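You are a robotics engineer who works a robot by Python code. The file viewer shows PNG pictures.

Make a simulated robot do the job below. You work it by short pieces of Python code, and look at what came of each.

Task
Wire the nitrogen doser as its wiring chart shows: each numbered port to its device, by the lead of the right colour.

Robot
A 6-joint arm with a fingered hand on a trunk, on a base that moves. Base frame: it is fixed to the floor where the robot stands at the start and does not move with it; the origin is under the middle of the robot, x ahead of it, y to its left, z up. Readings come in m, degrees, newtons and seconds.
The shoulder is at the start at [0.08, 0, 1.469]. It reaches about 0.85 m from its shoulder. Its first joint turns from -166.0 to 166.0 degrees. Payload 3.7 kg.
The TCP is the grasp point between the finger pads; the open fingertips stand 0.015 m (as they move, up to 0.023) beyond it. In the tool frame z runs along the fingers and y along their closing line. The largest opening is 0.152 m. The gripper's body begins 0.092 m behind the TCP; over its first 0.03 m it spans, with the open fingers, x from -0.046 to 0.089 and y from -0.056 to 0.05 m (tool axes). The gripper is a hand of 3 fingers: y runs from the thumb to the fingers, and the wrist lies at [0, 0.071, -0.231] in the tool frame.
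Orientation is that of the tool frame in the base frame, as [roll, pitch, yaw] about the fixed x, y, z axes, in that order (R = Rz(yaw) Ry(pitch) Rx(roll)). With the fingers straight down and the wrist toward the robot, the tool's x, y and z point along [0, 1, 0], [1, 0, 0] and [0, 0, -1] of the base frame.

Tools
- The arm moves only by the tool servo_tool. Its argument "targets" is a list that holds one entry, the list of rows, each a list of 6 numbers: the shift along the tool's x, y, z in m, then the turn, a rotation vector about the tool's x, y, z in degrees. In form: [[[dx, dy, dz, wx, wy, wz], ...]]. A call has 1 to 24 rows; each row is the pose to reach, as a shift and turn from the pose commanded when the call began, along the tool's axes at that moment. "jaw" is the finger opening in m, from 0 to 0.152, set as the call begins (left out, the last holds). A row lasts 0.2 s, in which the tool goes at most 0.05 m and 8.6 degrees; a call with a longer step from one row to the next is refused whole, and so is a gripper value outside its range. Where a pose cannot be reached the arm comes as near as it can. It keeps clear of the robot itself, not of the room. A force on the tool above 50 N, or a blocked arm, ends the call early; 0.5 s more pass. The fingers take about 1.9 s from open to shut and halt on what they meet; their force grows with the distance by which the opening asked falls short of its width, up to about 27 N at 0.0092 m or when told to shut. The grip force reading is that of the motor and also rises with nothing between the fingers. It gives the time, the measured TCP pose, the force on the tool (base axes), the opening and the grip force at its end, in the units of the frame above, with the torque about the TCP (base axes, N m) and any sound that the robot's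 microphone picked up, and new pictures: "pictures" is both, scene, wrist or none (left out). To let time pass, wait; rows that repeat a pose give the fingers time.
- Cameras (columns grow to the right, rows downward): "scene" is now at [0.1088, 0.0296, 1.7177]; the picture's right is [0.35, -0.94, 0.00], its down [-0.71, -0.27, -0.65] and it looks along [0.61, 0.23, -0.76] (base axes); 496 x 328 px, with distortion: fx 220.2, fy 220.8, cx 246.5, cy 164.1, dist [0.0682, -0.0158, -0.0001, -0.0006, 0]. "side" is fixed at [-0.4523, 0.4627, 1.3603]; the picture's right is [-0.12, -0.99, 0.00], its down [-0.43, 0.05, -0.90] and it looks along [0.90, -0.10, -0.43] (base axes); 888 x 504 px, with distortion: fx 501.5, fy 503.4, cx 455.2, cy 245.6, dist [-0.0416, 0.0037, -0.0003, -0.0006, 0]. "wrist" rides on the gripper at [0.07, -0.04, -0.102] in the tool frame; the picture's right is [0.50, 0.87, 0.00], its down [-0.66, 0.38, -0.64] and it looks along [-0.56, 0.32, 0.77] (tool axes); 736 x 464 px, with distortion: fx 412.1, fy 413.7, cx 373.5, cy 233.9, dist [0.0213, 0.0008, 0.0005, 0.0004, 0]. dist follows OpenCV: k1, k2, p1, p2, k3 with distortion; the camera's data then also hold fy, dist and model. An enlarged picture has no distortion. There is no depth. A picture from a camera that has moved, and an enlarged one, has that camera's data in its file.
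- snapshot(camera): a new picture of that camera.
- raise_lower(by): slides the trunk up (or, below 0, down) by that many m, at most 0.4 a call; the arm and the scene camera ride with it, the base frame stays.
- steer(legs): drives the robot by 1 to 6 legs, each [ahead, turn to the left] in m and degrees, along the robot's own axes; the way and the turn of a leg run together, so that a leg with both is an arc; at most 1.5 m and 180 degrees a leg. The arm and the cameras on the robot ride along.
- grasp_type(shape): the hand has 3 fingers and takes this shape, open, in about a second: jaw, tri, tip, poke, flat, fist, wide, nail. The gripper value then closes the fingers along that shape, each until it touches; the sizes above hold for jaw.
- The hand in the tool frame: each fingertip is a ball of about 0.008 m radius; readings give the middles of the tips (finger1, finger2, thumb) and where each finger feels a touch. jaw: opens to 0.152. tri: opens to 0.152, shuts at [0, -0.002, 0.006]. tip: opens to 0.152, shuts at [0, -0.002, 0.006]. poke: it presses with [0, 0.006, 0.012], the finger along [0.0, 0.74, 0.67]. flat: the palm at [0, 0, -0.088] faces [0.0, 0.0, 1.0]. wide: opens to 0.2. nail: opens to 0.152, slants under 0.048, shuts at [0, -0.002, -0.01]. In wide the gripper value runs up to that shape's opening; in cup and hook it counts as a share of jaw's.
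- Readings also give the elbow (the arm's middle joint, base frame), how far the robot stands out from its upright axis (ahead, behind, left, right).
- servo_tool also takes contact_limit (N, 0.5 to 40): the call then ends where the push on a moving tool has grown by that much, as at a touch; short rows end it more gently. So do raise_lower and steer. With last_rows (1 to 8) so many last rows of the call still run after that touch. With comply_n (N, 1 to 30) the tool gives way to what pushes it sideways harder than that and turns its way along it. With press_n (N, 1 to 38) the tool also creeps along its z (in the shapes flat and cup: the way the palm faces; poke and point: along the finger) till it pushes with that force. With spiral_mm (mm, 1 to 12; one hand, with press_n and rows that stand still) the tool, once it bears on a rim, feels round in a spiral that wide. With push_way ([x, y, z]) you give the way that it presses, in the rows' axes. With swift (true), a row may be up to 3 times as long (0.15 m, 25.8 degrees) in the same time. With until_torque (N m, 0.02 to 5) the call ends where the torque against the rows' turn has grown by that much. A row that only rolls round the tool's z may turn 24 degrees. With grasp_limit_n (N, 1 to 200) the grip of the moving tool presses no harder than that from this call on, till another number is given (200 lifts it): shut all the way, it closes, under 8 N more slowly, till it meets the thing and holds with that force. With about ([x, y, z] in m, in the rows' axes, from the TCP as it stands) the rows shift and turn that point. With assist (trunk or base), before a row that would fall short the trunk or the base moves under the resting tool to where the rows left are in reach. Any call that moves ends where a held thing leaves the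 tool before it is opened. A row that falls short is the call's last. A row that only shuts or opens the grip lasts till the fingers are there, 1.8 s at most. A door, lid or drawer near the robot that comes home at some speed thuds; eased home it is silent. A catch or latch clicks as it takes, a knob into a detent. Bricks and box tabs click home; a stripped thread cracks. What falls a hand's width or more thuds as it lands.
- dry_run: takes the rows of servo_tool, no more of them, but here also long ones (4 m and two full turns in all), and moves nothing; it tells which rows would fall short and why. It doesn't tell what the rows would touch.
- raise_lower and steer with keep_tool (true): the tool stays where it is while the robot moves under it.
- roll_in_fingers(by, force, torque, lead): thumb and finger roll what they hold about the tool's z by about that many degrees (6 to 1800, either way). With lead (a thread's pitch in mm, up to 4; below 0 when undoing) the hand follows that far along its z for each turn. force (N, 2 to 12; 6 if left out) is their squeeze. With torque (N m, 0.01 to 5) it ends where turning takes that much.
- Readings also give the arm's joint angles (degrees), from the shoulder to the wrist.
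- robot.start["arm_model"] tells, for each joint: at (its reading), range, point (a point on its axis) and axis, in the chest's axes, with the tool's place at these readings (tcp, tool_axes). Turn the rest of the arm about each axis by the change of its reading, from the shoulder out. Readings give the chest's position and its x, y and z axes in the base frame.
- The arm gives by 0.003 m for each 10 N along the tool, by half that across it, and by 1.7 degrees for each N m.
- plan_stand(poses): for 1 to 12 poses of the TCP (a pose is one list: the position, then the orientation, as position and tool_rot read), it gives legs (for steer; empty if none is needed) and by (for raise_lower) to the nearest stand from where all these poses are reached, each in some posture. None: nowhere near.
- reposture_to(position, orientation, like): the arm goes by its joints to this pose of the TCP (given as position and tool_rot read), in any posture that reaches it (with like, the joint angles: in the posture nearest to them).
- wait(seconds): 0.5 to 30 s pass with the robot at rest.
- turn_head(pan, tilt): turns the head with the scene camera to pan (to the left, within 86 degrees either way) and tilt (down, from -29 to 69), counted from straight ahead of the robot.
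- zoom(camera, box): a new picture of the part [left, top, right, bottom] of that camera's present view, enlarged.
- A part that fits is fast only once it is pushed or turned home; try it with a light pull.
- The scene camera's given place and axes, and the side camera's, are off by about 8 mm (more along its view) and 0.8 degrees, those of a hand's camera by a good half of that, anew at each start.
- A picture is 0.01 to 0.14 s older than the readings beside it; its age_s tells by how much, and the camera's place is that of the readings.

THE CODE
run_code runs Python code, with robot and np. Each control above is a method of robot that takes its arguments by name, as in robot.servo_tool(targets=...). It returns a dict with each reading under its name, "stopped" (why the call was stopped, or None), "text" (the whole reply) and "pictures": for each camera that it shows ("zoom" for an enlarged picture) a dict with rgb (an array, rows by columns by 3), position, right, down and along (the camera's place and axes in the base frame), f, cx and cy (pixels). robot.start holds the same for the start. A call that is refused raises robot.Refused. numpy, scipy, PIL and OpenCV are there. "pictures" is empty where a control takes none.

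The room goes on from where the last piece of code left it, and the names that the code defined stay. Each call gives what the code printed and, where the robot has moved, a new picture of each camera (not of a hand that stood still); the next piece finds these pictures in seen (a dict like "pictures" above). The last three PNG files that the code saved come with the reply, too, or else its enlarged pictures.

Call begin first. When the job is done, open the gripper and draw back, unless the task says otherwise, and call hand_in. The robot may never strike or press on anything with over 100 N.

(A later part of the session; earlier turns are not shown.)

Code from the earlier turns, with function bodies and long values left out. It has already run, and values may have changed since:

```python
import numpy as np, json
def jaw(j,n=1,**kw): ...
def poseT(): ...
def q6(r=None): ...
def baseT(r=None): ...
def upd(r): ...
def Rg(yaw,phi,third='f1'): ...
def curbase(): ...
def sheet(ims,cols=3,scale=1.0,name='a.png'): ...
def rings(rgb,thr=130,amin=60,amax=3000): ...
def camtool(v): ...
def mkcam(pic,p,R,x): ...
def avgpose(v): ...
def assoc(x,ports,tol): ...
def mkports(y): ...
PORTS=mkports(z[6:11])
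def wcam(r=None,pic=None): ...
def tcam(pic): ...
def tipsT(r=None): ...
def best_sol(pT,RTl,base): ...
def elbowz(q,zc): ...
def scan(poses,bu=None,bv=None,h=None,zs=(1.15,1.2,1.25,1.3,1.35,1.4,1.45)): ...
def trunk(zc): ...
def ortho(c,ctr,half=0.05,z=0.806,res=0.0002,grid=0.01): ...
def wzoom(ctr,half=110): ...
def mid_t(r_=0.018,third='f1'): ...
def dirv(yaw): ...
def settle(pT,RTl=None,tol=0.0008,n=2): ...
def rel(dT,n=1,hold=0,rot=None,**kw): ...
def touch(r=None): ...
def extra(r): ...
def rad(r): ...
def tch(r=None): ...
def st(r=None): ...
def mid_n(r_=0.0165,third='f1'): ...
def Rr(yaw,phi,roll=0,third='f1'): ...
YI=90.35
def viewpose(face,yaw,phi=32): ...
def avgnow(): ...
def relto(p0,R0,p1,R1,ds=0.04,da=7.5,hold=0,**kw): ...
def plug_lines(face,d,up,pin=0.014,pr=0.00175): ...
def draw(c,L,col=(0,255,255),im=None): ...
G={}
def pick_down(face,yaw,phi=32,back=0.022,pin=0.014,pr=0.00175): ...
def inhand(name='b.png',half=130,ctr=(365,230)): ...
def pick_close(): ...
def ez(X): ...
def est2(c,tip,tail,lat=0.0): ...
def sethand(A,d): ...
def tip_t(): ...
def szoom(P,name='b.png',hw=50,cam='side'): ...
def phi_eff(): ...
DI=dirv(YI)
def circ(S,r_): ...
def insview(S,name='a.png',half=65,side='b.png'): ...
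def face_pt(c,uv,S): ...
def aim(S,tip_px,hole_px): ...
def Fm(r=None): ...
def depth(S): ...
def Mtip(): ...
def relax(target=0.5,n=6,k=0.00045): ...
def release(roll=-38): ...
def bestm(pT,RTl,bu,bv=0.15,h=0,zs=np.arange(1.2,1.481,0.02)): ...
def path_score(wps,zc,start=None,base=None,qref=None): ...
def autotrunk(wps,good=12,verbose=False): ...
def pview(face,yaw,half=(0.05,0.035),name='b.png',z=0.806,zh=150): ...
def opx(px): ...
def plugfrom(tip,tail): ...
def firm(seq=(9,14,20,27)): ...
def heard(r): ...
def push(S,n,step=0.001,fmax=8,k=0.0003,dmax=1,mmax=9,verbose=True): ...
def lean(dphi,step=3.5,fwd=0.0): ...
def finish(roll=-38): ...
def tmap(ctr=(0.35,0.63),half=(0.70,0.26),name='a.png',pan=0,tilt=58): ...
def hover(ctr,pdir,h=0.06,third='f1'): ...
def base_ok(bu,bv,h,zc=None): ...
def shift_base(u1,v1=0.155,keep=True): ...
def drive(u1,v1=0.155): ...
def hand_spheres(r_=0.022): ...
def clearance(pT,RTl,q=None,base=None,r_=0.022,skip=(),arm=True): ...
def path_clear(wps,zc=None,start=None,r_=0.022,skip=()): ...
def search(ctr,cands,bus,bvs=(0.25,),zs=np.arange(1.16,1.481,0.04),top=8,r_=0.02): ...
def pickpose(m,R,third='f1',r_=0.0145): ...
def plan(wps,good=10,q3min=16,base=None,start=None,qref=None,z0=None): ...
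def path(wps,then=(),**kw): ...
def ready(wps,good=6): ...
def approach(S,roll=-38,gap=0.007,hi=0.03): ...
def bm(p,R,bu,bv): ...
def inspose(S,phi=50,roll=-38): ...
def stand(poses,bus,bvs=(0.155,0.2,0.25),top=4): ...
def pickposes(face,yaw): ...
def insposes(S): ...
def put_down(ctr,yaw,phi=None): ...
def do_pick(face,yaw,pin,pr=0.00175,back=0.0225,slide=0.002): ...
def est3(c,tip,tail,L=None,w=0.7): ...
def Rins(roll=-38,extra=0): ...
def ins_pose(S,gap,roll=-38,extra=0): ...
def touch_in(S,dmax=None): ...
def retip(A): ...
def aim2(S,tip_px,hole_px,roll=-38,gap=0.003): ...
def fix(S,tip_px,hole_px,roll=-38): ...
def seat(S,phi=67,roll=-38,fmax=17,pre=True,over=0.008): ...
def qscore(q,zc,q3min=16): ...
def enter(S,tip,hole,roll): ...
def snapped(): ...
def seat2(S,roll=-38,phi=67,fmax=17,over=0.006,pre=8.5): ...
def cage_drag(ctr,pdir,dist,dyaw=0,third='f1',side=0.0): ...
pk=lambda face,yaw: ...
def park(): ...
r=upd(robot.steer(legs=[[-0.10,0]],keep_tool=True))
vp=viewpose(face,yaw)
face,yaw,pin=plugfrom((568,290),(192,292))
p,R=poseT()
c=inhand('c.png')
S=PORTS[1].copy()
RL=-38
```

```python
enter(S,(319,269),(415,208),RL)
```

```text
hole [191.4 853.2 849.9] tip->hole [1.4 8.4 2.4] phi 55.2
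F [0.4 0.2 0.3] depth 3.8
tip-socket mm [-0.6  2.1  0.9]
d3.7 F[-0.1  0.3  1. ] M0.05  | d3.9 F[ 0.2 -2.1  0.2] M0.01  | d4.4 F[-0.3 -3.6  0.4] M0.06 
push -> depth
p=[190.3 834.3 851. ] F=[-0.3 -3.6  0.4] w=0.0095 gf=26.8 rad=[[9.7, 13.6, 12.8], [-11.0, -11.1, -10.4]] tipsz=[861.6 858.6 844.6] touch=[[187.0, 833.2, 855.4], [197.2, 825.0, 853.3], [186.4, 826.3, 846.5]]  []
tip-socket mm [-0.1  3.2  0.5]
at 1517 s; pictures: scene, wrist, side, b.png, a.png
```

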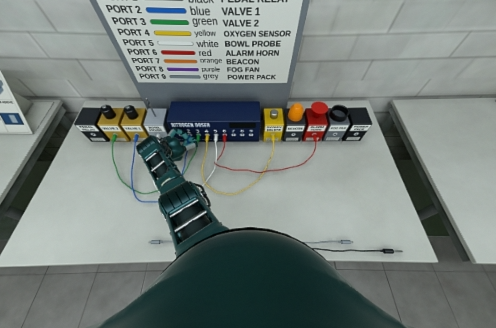

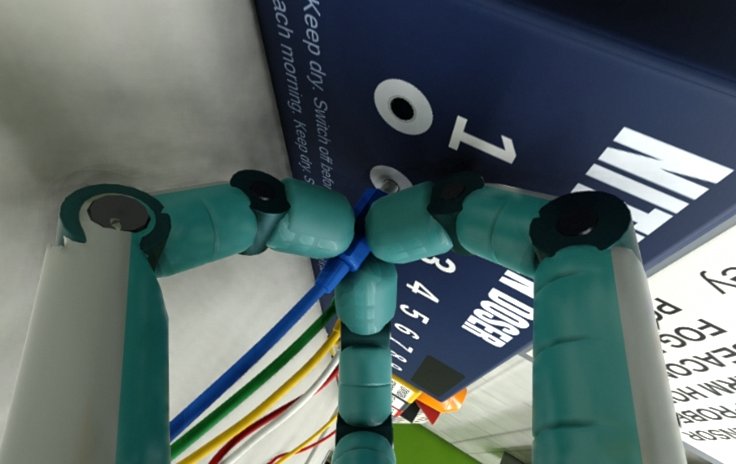

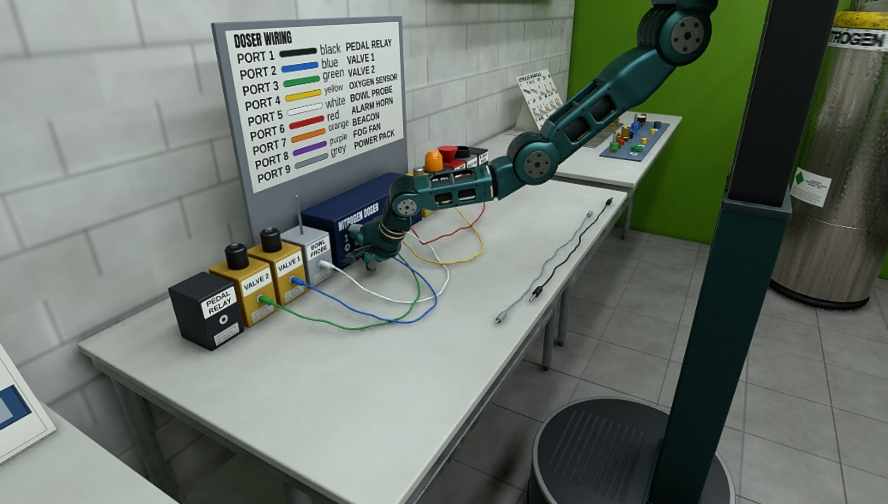

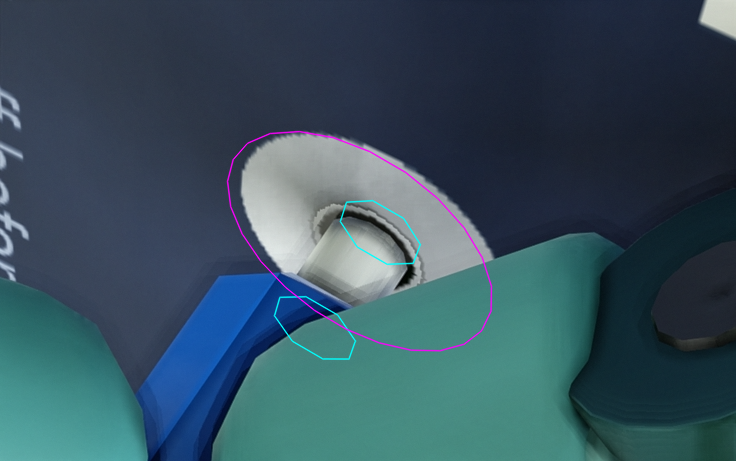

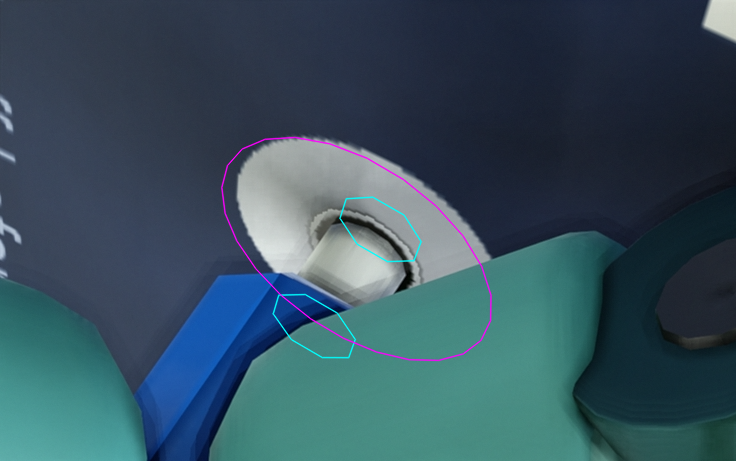

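```python
seat2(S,RL,phi=67,pre=8.5)
```

```text
d3.5 F[-0.2 -5.4 -0.2] M0.02  | d4.1 F[-0.7 -5.3  0.1] M0.01  | d4.2 F[-0.3 -5.4 -0.3] M0.04  | d5.3 F[-0.  -7.4  0.3] M0.04  | d5.7 F[-1.1 -8.1  0.2] M0.01  | d5.8 F[ 0.3 -8.6  0.8] M0.02 
push -> force
lean F[ 0.2 -7.9  0.5]  phi 57.7
lean F[ 0.2 -8.  -0.9]  phi 60.2
lean F[ 1.3 -7.9 -1.4]  phi 62.7
lean F[ 1.7 -7.9 -1.8]  phi 65.2
lean F[ 1.4 -7.7 -2. ]  phi 67.0
d6.4 F[ 1.2 -9.1 -1.6] M0.04  | d9.6 F[ 1.5 -8.8 -1.5] M0.06  | d10.0 F[ 1.3 -9.2 -1.2] M0.03  | d9.1 F[ -0.2 -10.   -1.2] M0.02  | d10.8 F[  0.5 -10.7  -0.8] M0.02 heard: snap
push -> heard
SNAP
relaxed F [-0.   0.1  0.1] M [0.02 0.03 0.03] d 10.3
p=[190.  839.4 851.7] F=[ 0.2 -0.2  1.3] w=0.0187 gf=0.1 rad=[[13.8, 17.6, 18.6], [-11.0, -10.9, -11.0]] tipsz=[865.  857.4 838.6] touch=[None, None, [154.6, 786.2, 800.5]]  []
p=[191.6 833.4 850.7] F=[0.8 1.8 3.1] w=0.0189 gf=0.1 rad=[[13.8, 17.6, 18.6], [-11.0, -10.9, -11.0]] tipsz=[864.  856.4 837.6] touch=[None, None, [156.4, 780.3, 799.7]]  []
p=[184.8 818.5 858.4] F=[0.2 0.  0.3] w=0.0262 gf=0.0 rad=[[20.9, 21.1, 22.9], [-9.3, -9.8, -10.3]] tipsz=[876.1 865.9 841. ] touch=None  []
p=[170.8 810.  894.6] F=[-0.1 -0.5 -0.3] w=0.0257 gf=0.0 rad=[[20.9, 21.1, 21.7], [-9.3, -9.8, -9.6]] tipsz=[912.3 902.1 878. ] touch=None  []
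at 1552 s; pictures: scene, wrist, side, a.png
```

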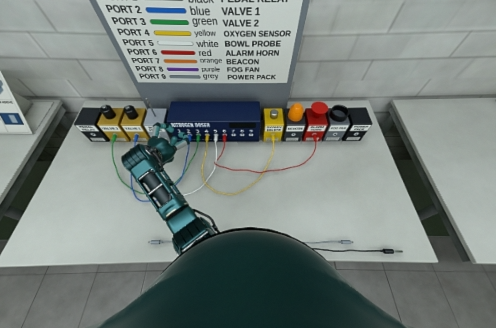

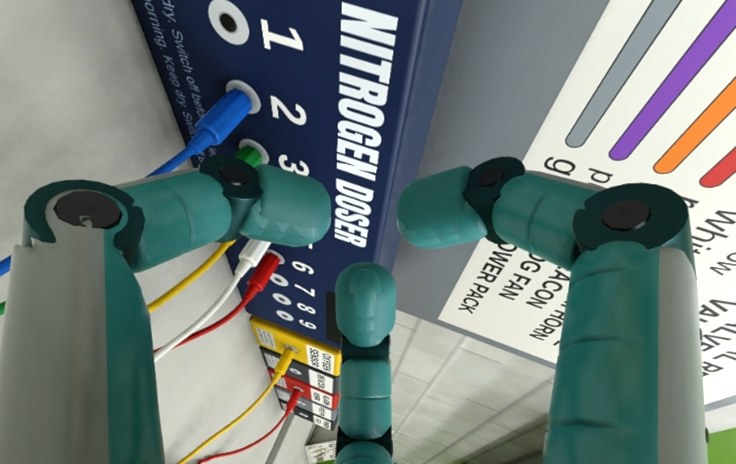

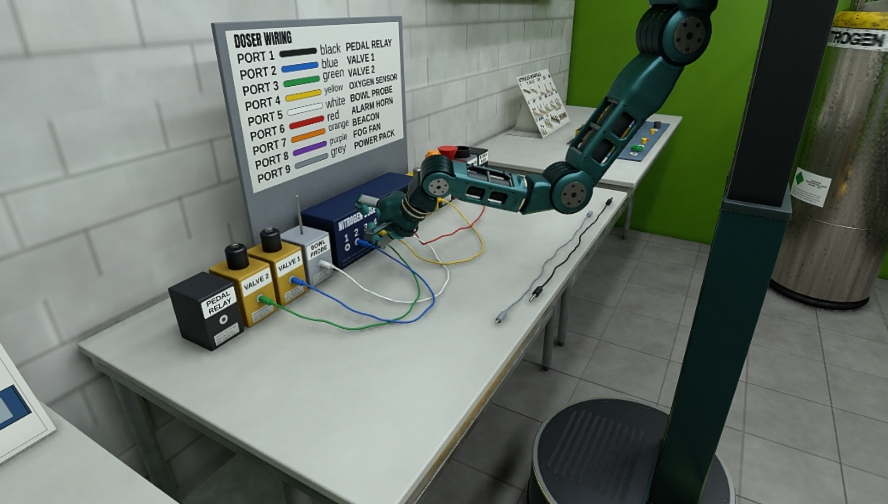

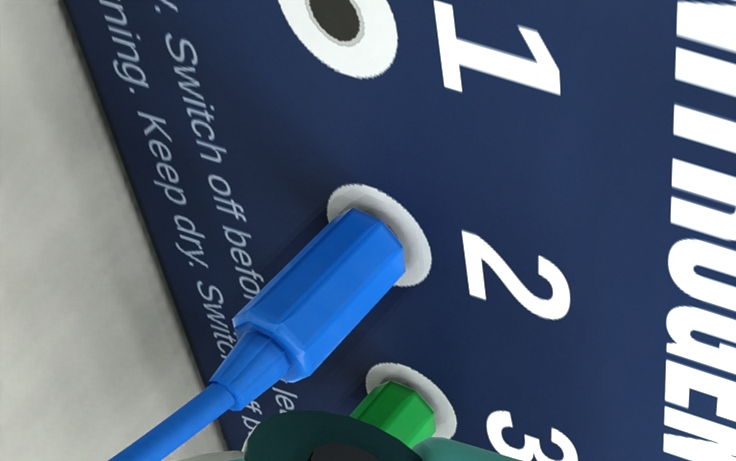

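```python
gL=pickposes([0.115,0.44],180); bL=pickposes([0.235,0.414],180)
print('grey'); stand(gL+insposes(PORTS[8]),np.arange(0.4,0.75,0.05),bvs=(0.05,0.1,0.155,0.2),top=3)
print('black'); stand(bL,np.arange(0.4,0.75,0.05),bvs=(0.05,0.1,0.155,0.2),top=3)
print('both'); stand(gL+bL+insposes(PORTS[8]),np.arange(0.4,0.75,0.025),bvs=(0.05,0.1,0.125,0.155,0.2),top=4)
```

```text
grey
(27, 0.6, 0.2, [27, 28, 43, 49])
(24, 0.6, 0.155, [24, 27, 41, 46])
(24, 0.65, 0.2, [24, 28, 41, 46])
black
(26, 0.7, 0.2, [28, 26])
(25, 0.7, 0.155, [26, 25])
(22, 0.7, 0.1, [22, 26])
both
(23, 0.68, 0.2, [23, 24, 30, 23, 39, 47])
(21, 0.7, 0.2, [21, 24, 28, 26, 37, 44])
(20, 0.65, 0.2, [24, 28, 31, 20, 41, 46])
(19, 0.68, 0.155, [19, 21, 27, 21, 35, 42])
at 1552 s; pictures: none, as the robot has not moved
```

```python
path([([0.20,0.74,0.99],Rr(YI,55,-20))]); park(); drive(0.67,0.2)
face=np.array([0.115,0.44,0]); yaw=180; vp=viewpose(face,yaw)
path([([0.35,0.62,0.99],Rg(135,35)),(vp[0]+[0,0,0.04],vp[1]),vp])
jaw(0.028,grasp_limit_n=5); pview(face,yaw); print(q6(),curbase()[0])
```

```text
t=1566.9 T=[0.6224 0.7716 1.0594] F=[0.7 0.  0. ] w=0.0257 gf=0.1 J=[-4.9, 12.6, 0.0, 121.2, 21.8, -104.6, 50.3] [ 0.666  0.204 -1.6  ]
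[-70.5  41.6  31.5  35.1 -80.7  20.9] [0.668  0.2037 1.4228]
at 1576 s; pictures: scene, wrist, side, b.png
```

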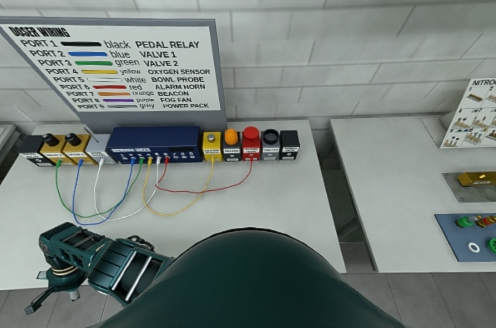

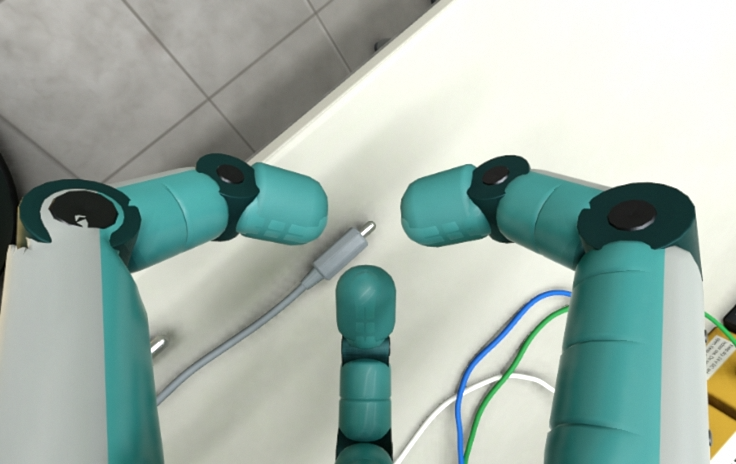

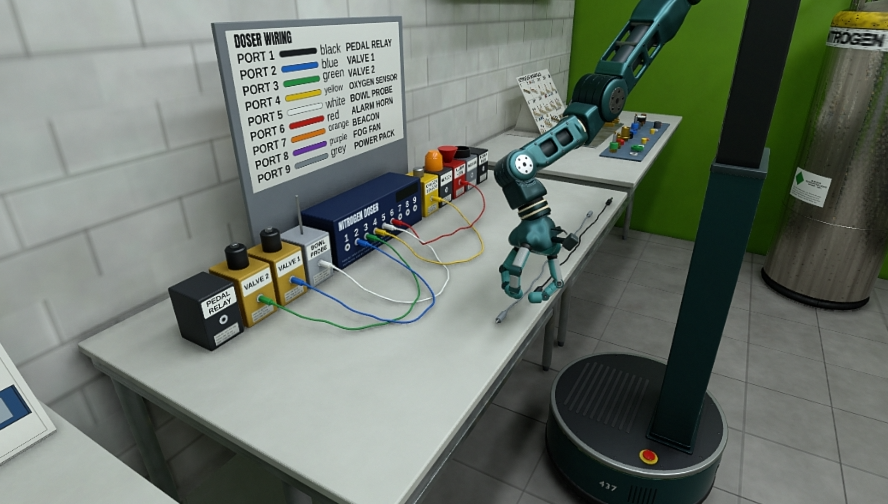

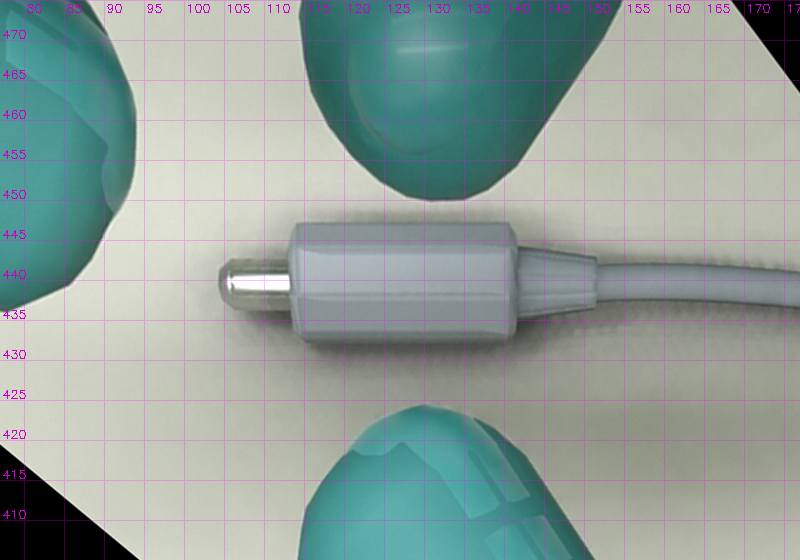

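```python
face,yaw,pin=plugfrom((218,284),(597,283))
do_pick(face,yaw,0.009,pr=0.00275,back=0.0235,slide=0.0015)
p,R=poseT(); path([(p+[0.0,0.04,0.04],Rg(175,32)),([0.16,0.60,0.89],Rg(155,35)),([0.24,0.71,0.93],Rg(130,40)),([0.43,0.75,0.92],Rr(YI,50,-25))],ds=0.02,da=5)
c=inhand('c.png')
```

```text
face [0.1136 0.4395 0.    ] yaw -179.84882415157512 pin 0.009375164907364716
p=[127.  439.7 806.5] F=[0.2 0.5 3.2] w=0.0274 gf=0.0 rad=[[22.2, 22.5, 21.9], [-10.0, -9.9, -9.8]] tipsz=[826.6 809.  809.5] touch=[None, [153.6, 478.2, 799.2], [153.8, 402.2, 799.4]]  []
planned face [0.1151 0.4391] centred face [0.1154 0.4394] tips z [0.8266 0.809  0.8095]
p=[125.  439.8 806.6] F=[0.4 0.7 4.2] w=0.0143 gf=4.6 rad=[[11.2, 14.6, 14.8], [-11.9, -11.1, -11.1]] tipsz=[822.6 811.9 812.3] touch=[[122.8, 439.8, 813.4], [133.8, 444.9, 805.3], [136.1, 433.6, 807.0]]  []
p=[125.6 439.5 819.3] F=[-0.3  0.2 -0.4] w=0.0136 gf=2.9 rad=[[12.7, 14.6, 15.4], [-11.7, -11.1, -10.5]] tipsz=[835.9 824.6 823.8] touch=[None, [135.7, 443.8, 819.3], [135.9, 432.1, 821.8]]  []
p=[125.7 439.4 819.8] F=[0.4 0.  0.1] w=0.0097 gf=19.1 rad=[[5.5, 13.4, 14.3], [-14.9, -9.9, -9.4]] tipsz=[835.4 824.9 824.2] touch=[[131.8, 438.5, 826.3], [134.3, 444.5, 817.2], [134.7, 434.3, 818.2]]  []
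at 1601 s; pictures: scene, wrist, side, a.png, b.png, c.png
```

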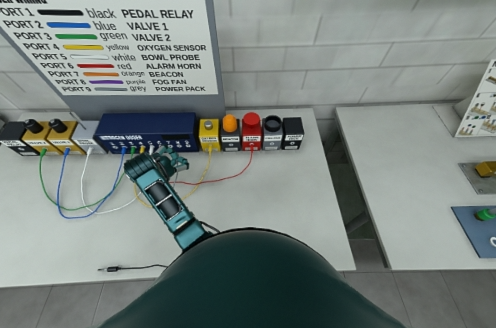

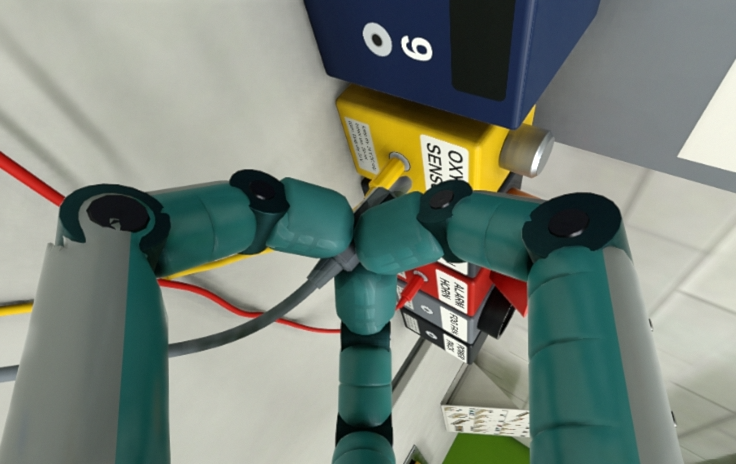

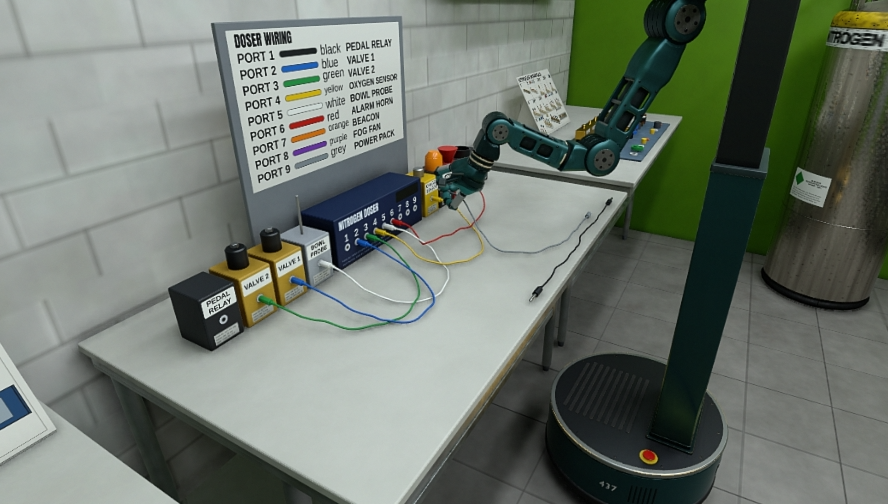

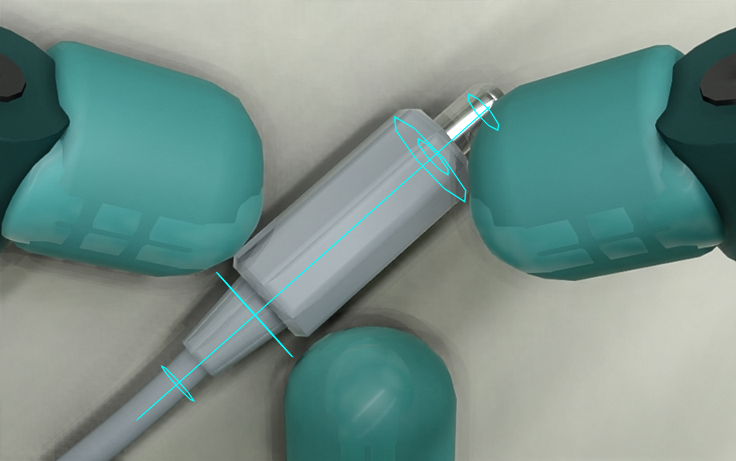

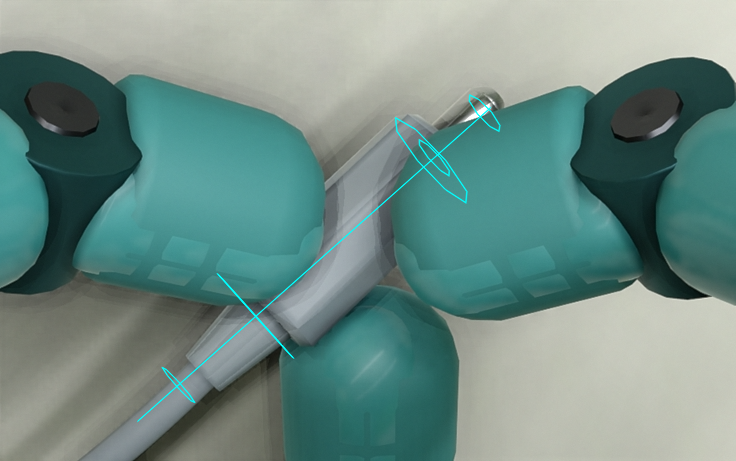

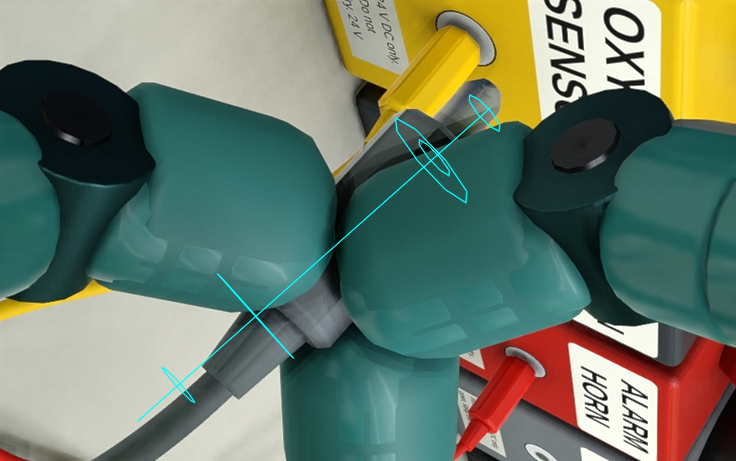

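```python
G['back']=0.025
est3(c,(495,84),(222,382))
S=PORTS[8].copy(); RL=-30; approach(S,roll=RL)
```

```text
len0 48.0 skew -1.8 tip [18.7 -0.5 15.2] tail [-17.3   0.6 -15.6] phi 40.6
p=[443.6 823.8 848.5] F=[ 0.7  0.6 -0.5] w=0.0093 gf=18.6 rad=[[5.7, 14.4, 12.4], [-12.8, -10.5, -11.9]] tipsz=[859.7 857.9 847.4] touch=[[438.7, 819.1, 854.7], [448.6, 813.4, 849.3], [438.3, 813.9, 844.5]]  []
tip-socket mm [ 0.8 -8.  -1.1]
at 1606 s; pictures: scene, wrist, side, a.png
```

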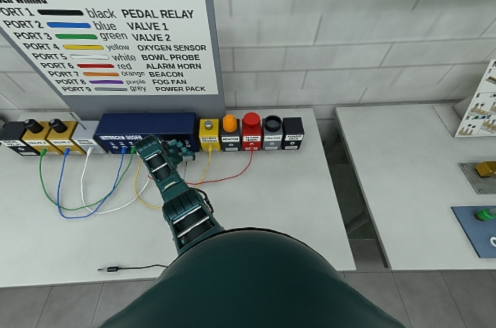

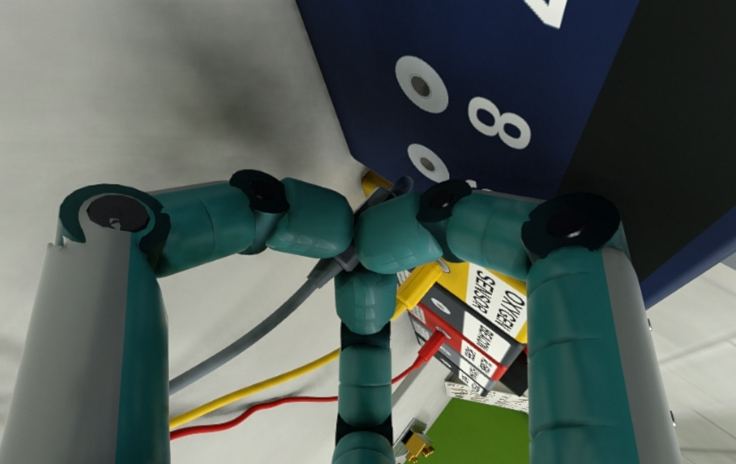

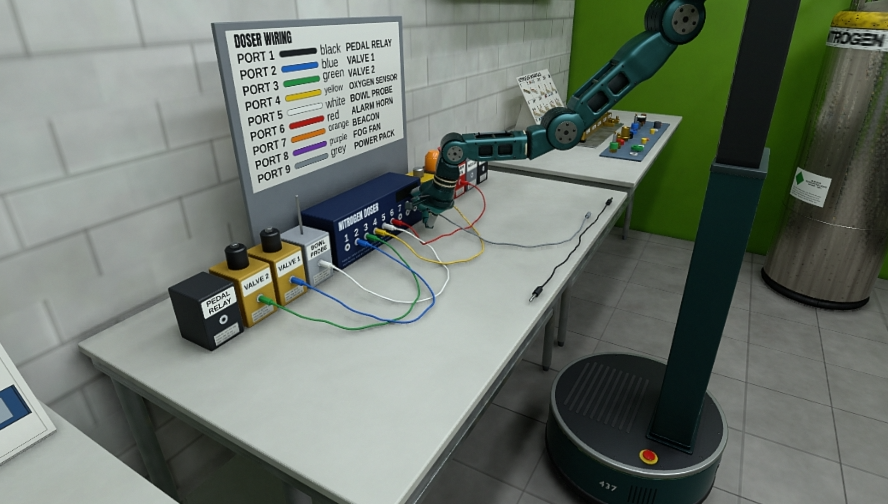

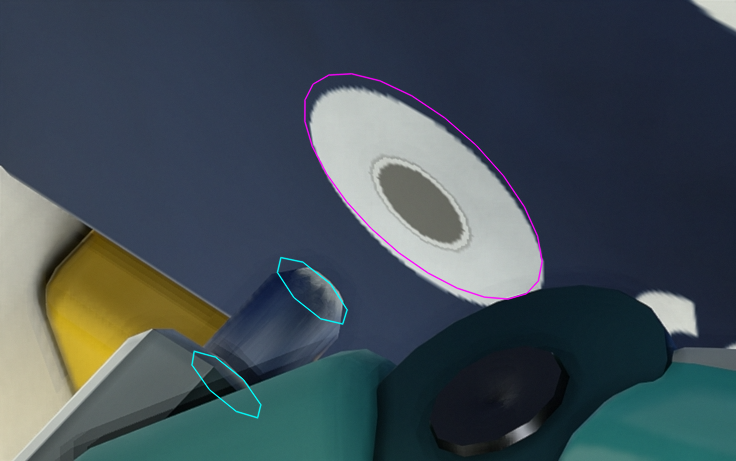

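```python
r=rel(-0.03*DI+[0,0,0.015],n=4)
p,R=poseT(); path([(p+[0.02,-0.06,0.05],Rr(YI,42,-10)),([0.55,0.64,0.90],Rg(110,34))],ds=0.02,da=5)
put_down([0.56,0.63],110)
face=np.array([0.56,0.63,0])+0.014*dirv(110); yaw=110
path([viewpose(face,yaw)]); jaw(0.028,grasp_limit_n=5); pview(face,yaw,half=(0.04,0.045))
```

```text
p=[561.  628.1 804.5] F=[-0.8  0.6  0.7] w=0.0099 gf=18.9 rad=[[5.7, 14.4, 12.4], [-13.4, -10.5, -11.9]] tipsz=[818.9 809.8 811.3] touch=[[560.5, 624.8, 812.5], [569.9, 620.3, 804.3], [559.6, 616.7, 805.6]] stopped in row 13: the force on the tool changed by as much as was asked; the commanded pose now lies on the row's line, as far along as the tool got []
p=[561.3 627.8 804.3] F=[-0.4  0.3  1.5] w=0.0237 gf=3.8 rad=[[14.3, 20.1, 16.6], [-13.6, -11.9, -11.2]] tipsz=[823.4 809.4 809.5] touch=[None, None, [537.3, 591.9, 798.2]]  []
at 1623 s; pictures: scene, wrist, side, b.png
```

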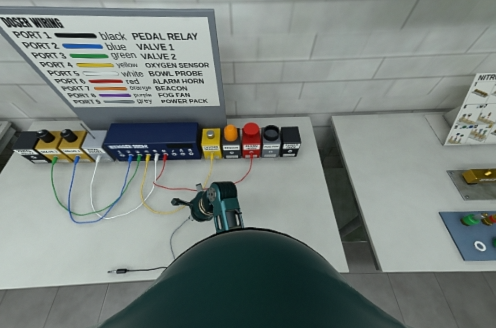

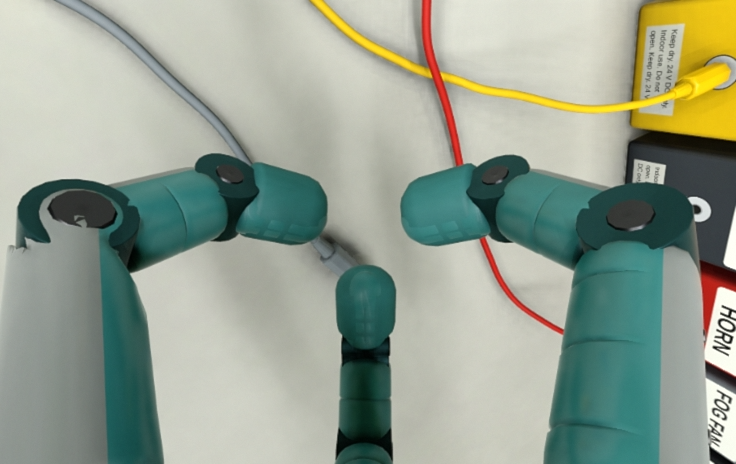

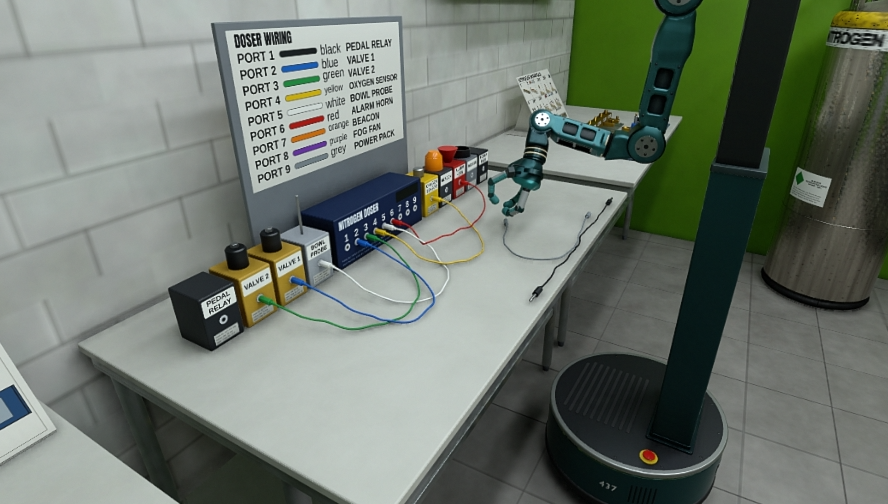

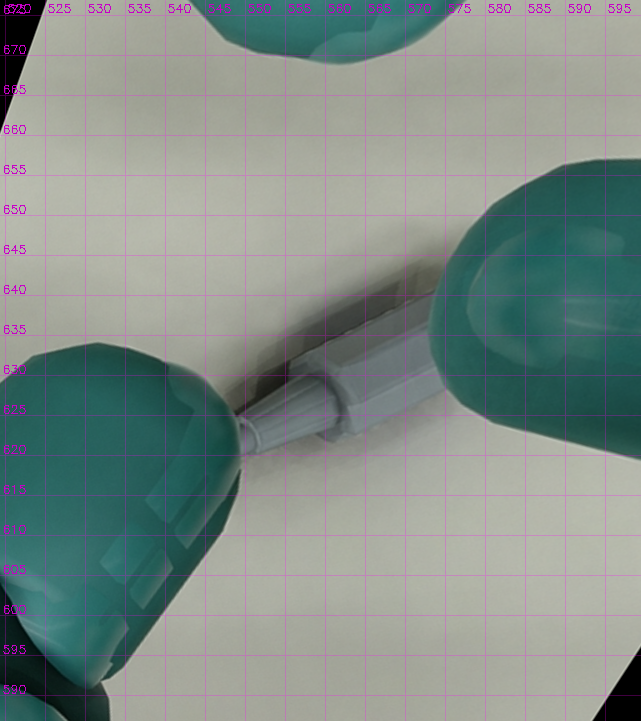

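```python
face=np.array([0.584,0.639,0]); yaw=24
print([round(bm(p,R,*baseT()[:2])) for p,R in pickposes(face,yaw)])
vp=viewpose(face,yaw); path([vp]); pview(face,yaw,half=(0.05,0.04)); print(q6(),curbase()[0])
```

```text
[25, 30]
[-30.5   7.4  94.1 -11.1 -68.6 146.1] [0.6683 0.2038 1.3983]
at 1627 s; pictures: scene, wrist, side, b.png
```

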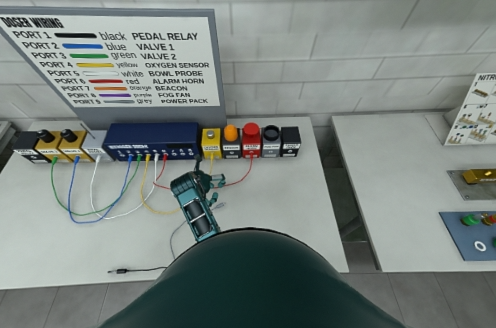

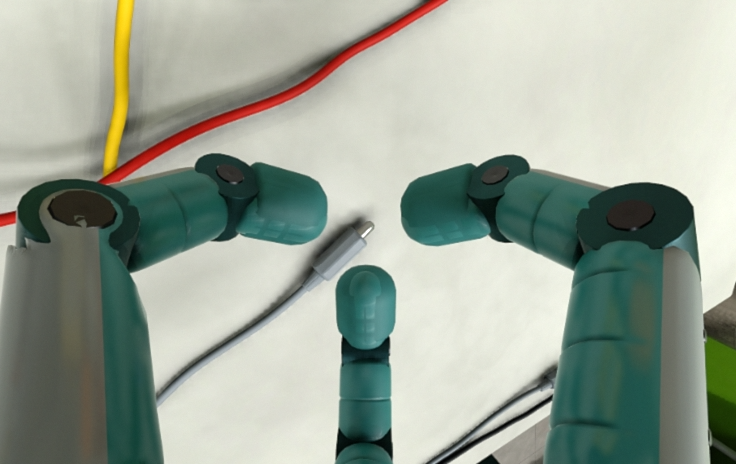

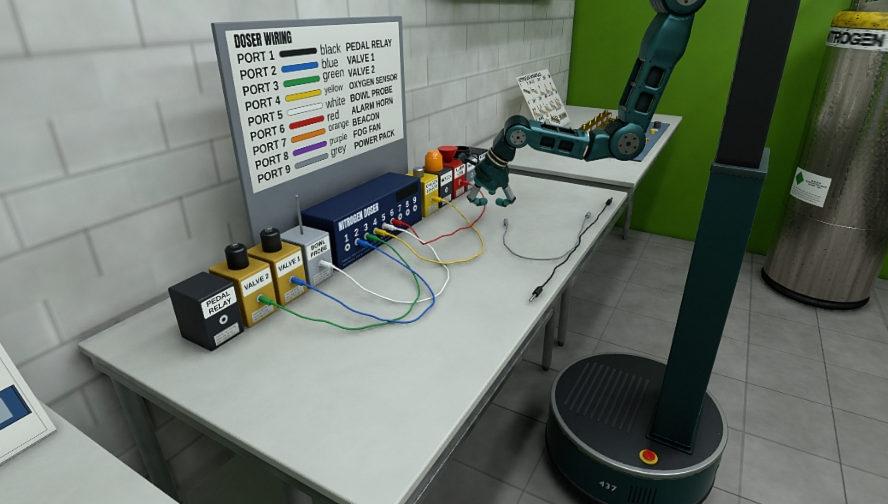

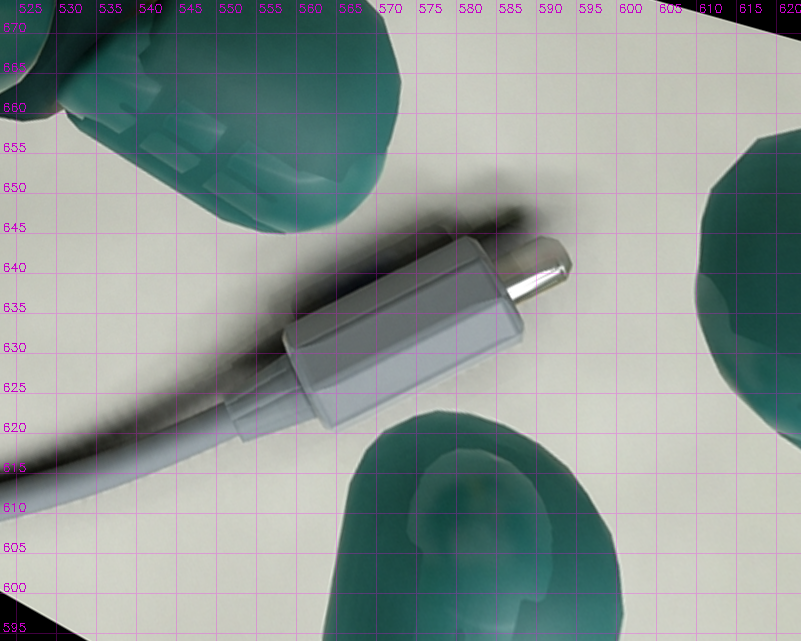

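```python
face,yaw,pin=plugfrom((568,252),(234,422))
do_pick(face,yaw,0.009,pr=0.00275,back=0.0225,slide=0.0012)
p,R=poseT(); path([(p+[0.0,0.01,0.05],R),([0.43,0.75,0.92],Rr(YI,50,-25))],ds=0.02,da=5)
c=inhand('c.png')
```

```text
face [0.5862 0.6386 0.    ] yaw 26.97527647876154 pin 0.00884682486572591
p=[573.1 634.3 806.6] F=[ 0.6 -0.1  3.3] w=0.0276 gf=0.0 rad=[[21.8, 21.4, 21.7], [-9.3, -10.6, -10.4]] tipsz=[825.9 810.4 809.9] touch=[None, [567.0, 587.9, 799.2], [531.4, 656.7, 799.5]]  []
planned face [0.5864 0.6374] centred face [0.5823 0.6392] tips z [0.8259 0.8104 0.8099]
p=[572.5 635.3 805.5] F=[ 0.2 -0.6  5. ] w=0.0127 gf=5.2 rad=[[9.9, 14.7, 15.6], [-12.5, -10.3, -9.5]] tipsz=[821.4 810.3 809.7] touch=[[574.5, 635.5, 812.1], [567.2, 626.1, 805.2], [559.7, 635.7, 806.5]]  []
p=[573.1 633.3 819.8] F=[-0.6  0.  -0.9] w=0.0137 gf=2.9 rad=[[13.4, 14.7, 15.0], [-9.9, -10.1, -11.2]] tipsz=[835.2 824.1 825.3] touch=[[577.7, 633.3, 825.8], [567.8, 623.6, 819.6], [559.9, 634.2, 822.2]]  []
p=[572.3 634.6 821.1] F=[-0.   0.  -0.1] w=0.0112 gf=19.2 rad=[[8.1, 13.9, 13.8], [-12.2, -11.6, -11.2]] tipsz=[835.7 827.5 826.8] touch=[[572.1, 633.7, 828.0], [568.1, 624.7, 821.6], [561.6, 635.4, 822.4]]  []
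at 1647 s; pictures: scene, wrist, side, a.png, b.png, c.png
```

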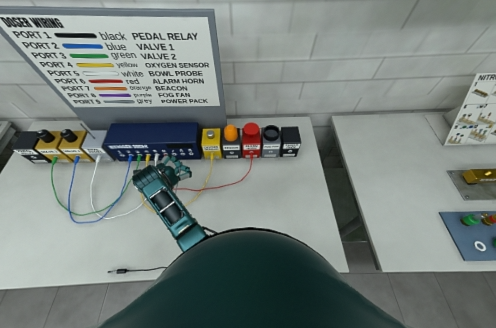

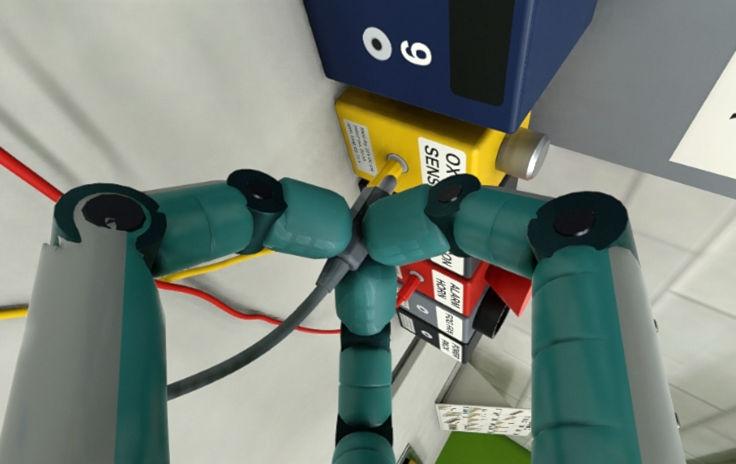

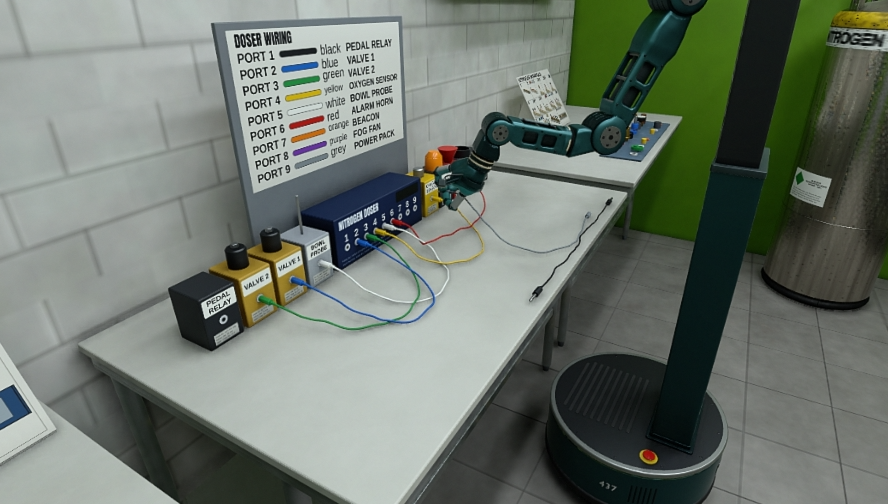

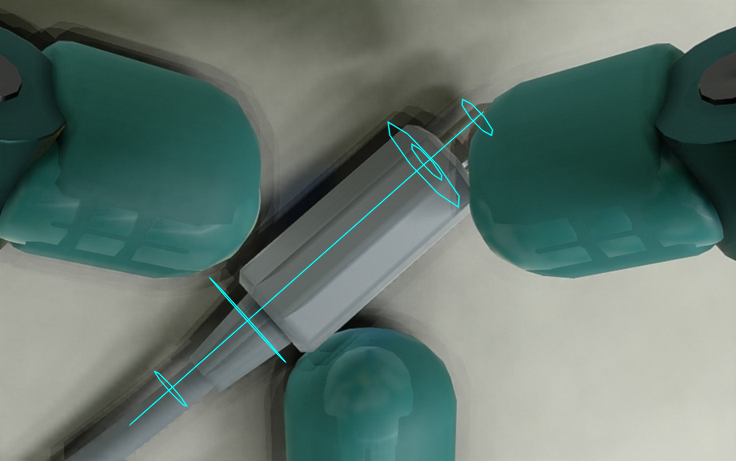

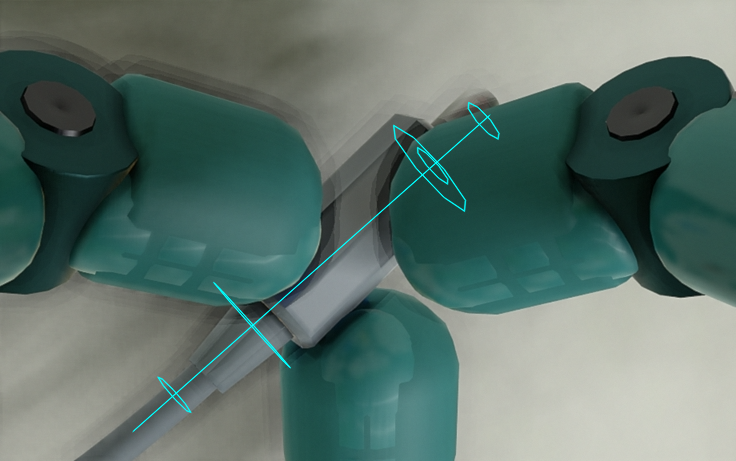

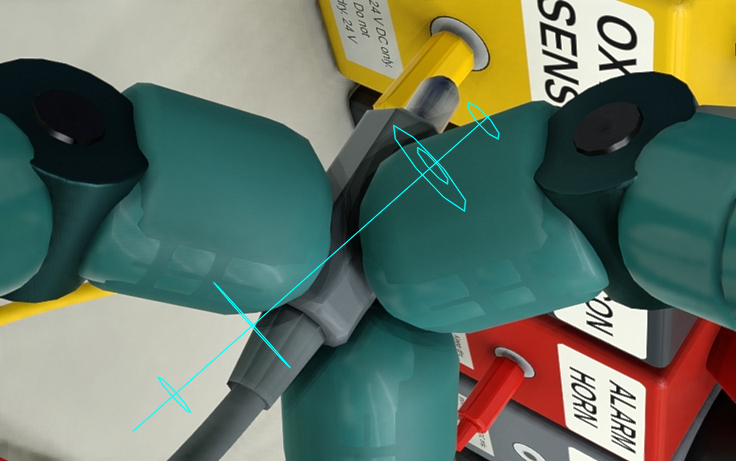

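```python
G['back']=0.0235
est3(c,(451,80),(249,396))
S=PORTS[8].copy(); RL=-28; approach(S,roll=RL)
```

```text
len0 48.9 skew -2.4 tip [13.1 -0.9 20. ] tail [-13.2   0.5 -19.5] phi 56.3
p=[439.2 823.2 849.4] F=[ 0.4  0.8 -0.5] w=0.0105 gf=18.9 rad=[[8.7, 13.9, 13.8], [-10.8, -11.6, -11.2]] tipsz=[861.2 855.5 843.8] touch=[[437.1, 821.5, 854.8], [444.8, 815.0, 850.8], [434.5, 813.7, 844.8]]  []
tip-socket mm [-2.  -8.2 -0.9]
at 1652 s; pictures: scene, wrist, side, a.png
```

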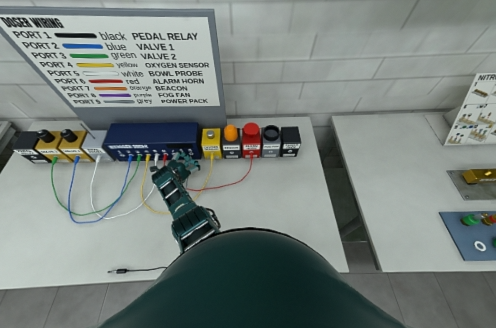

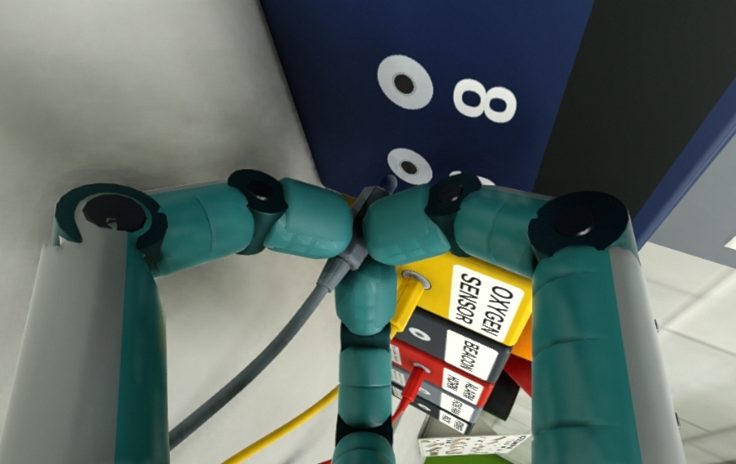

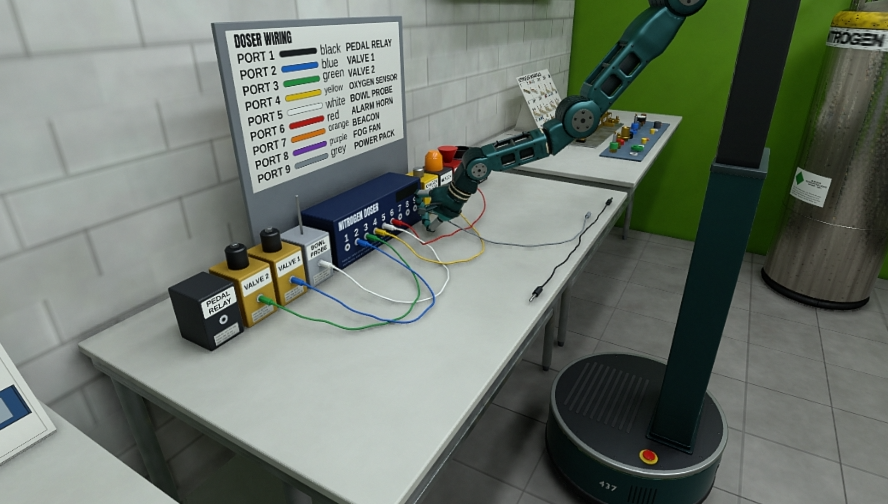

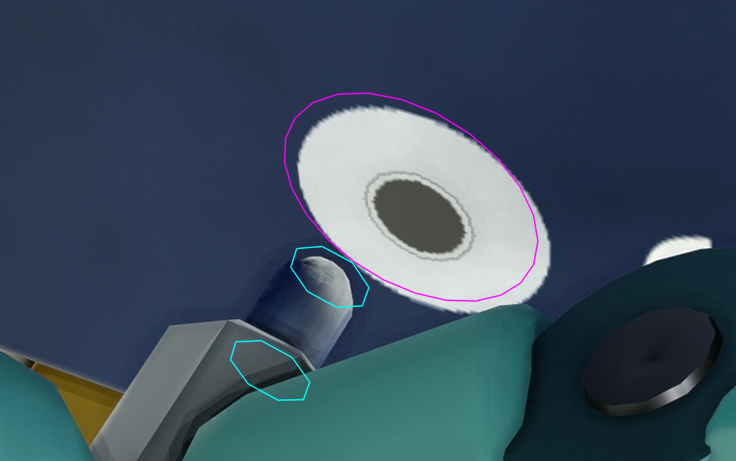

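```python
enter(S,(331,266),(419,216),RL)
```

```text
hole [442.9 854.8 850.2] tip->hole [2.9 8.2 2. ] phi 57.0
F [ 0.3 -0.1  0.5] depth 4.0
tip-socket mm [ 1.9  2.6 -0.7]
d4.0 F[ 0.3 -1.8  0.8] M0.03  | d4.2 F[ 0.  -2.7 -0.7] M0.00 
push -> depth
p=[443.9 835.  850.6] F=[ 0.  -2.7 -0.7] w=0.0108 gf=27.2 rad=[[9.4, 13.9, 13.8], [-10.9, -11.6, -11.2]] tipsz=[862.9 856.7 844.9] touch=[[442.1, 834.2, 856.1], [449.7, 825.7, 852.3], [438.7, 826.3, 847.1]]  []
tip-socket mm [2.6 3.4 0.4]
at 1660 s; pictures: scene, wrist, side, b.png, a.png
```

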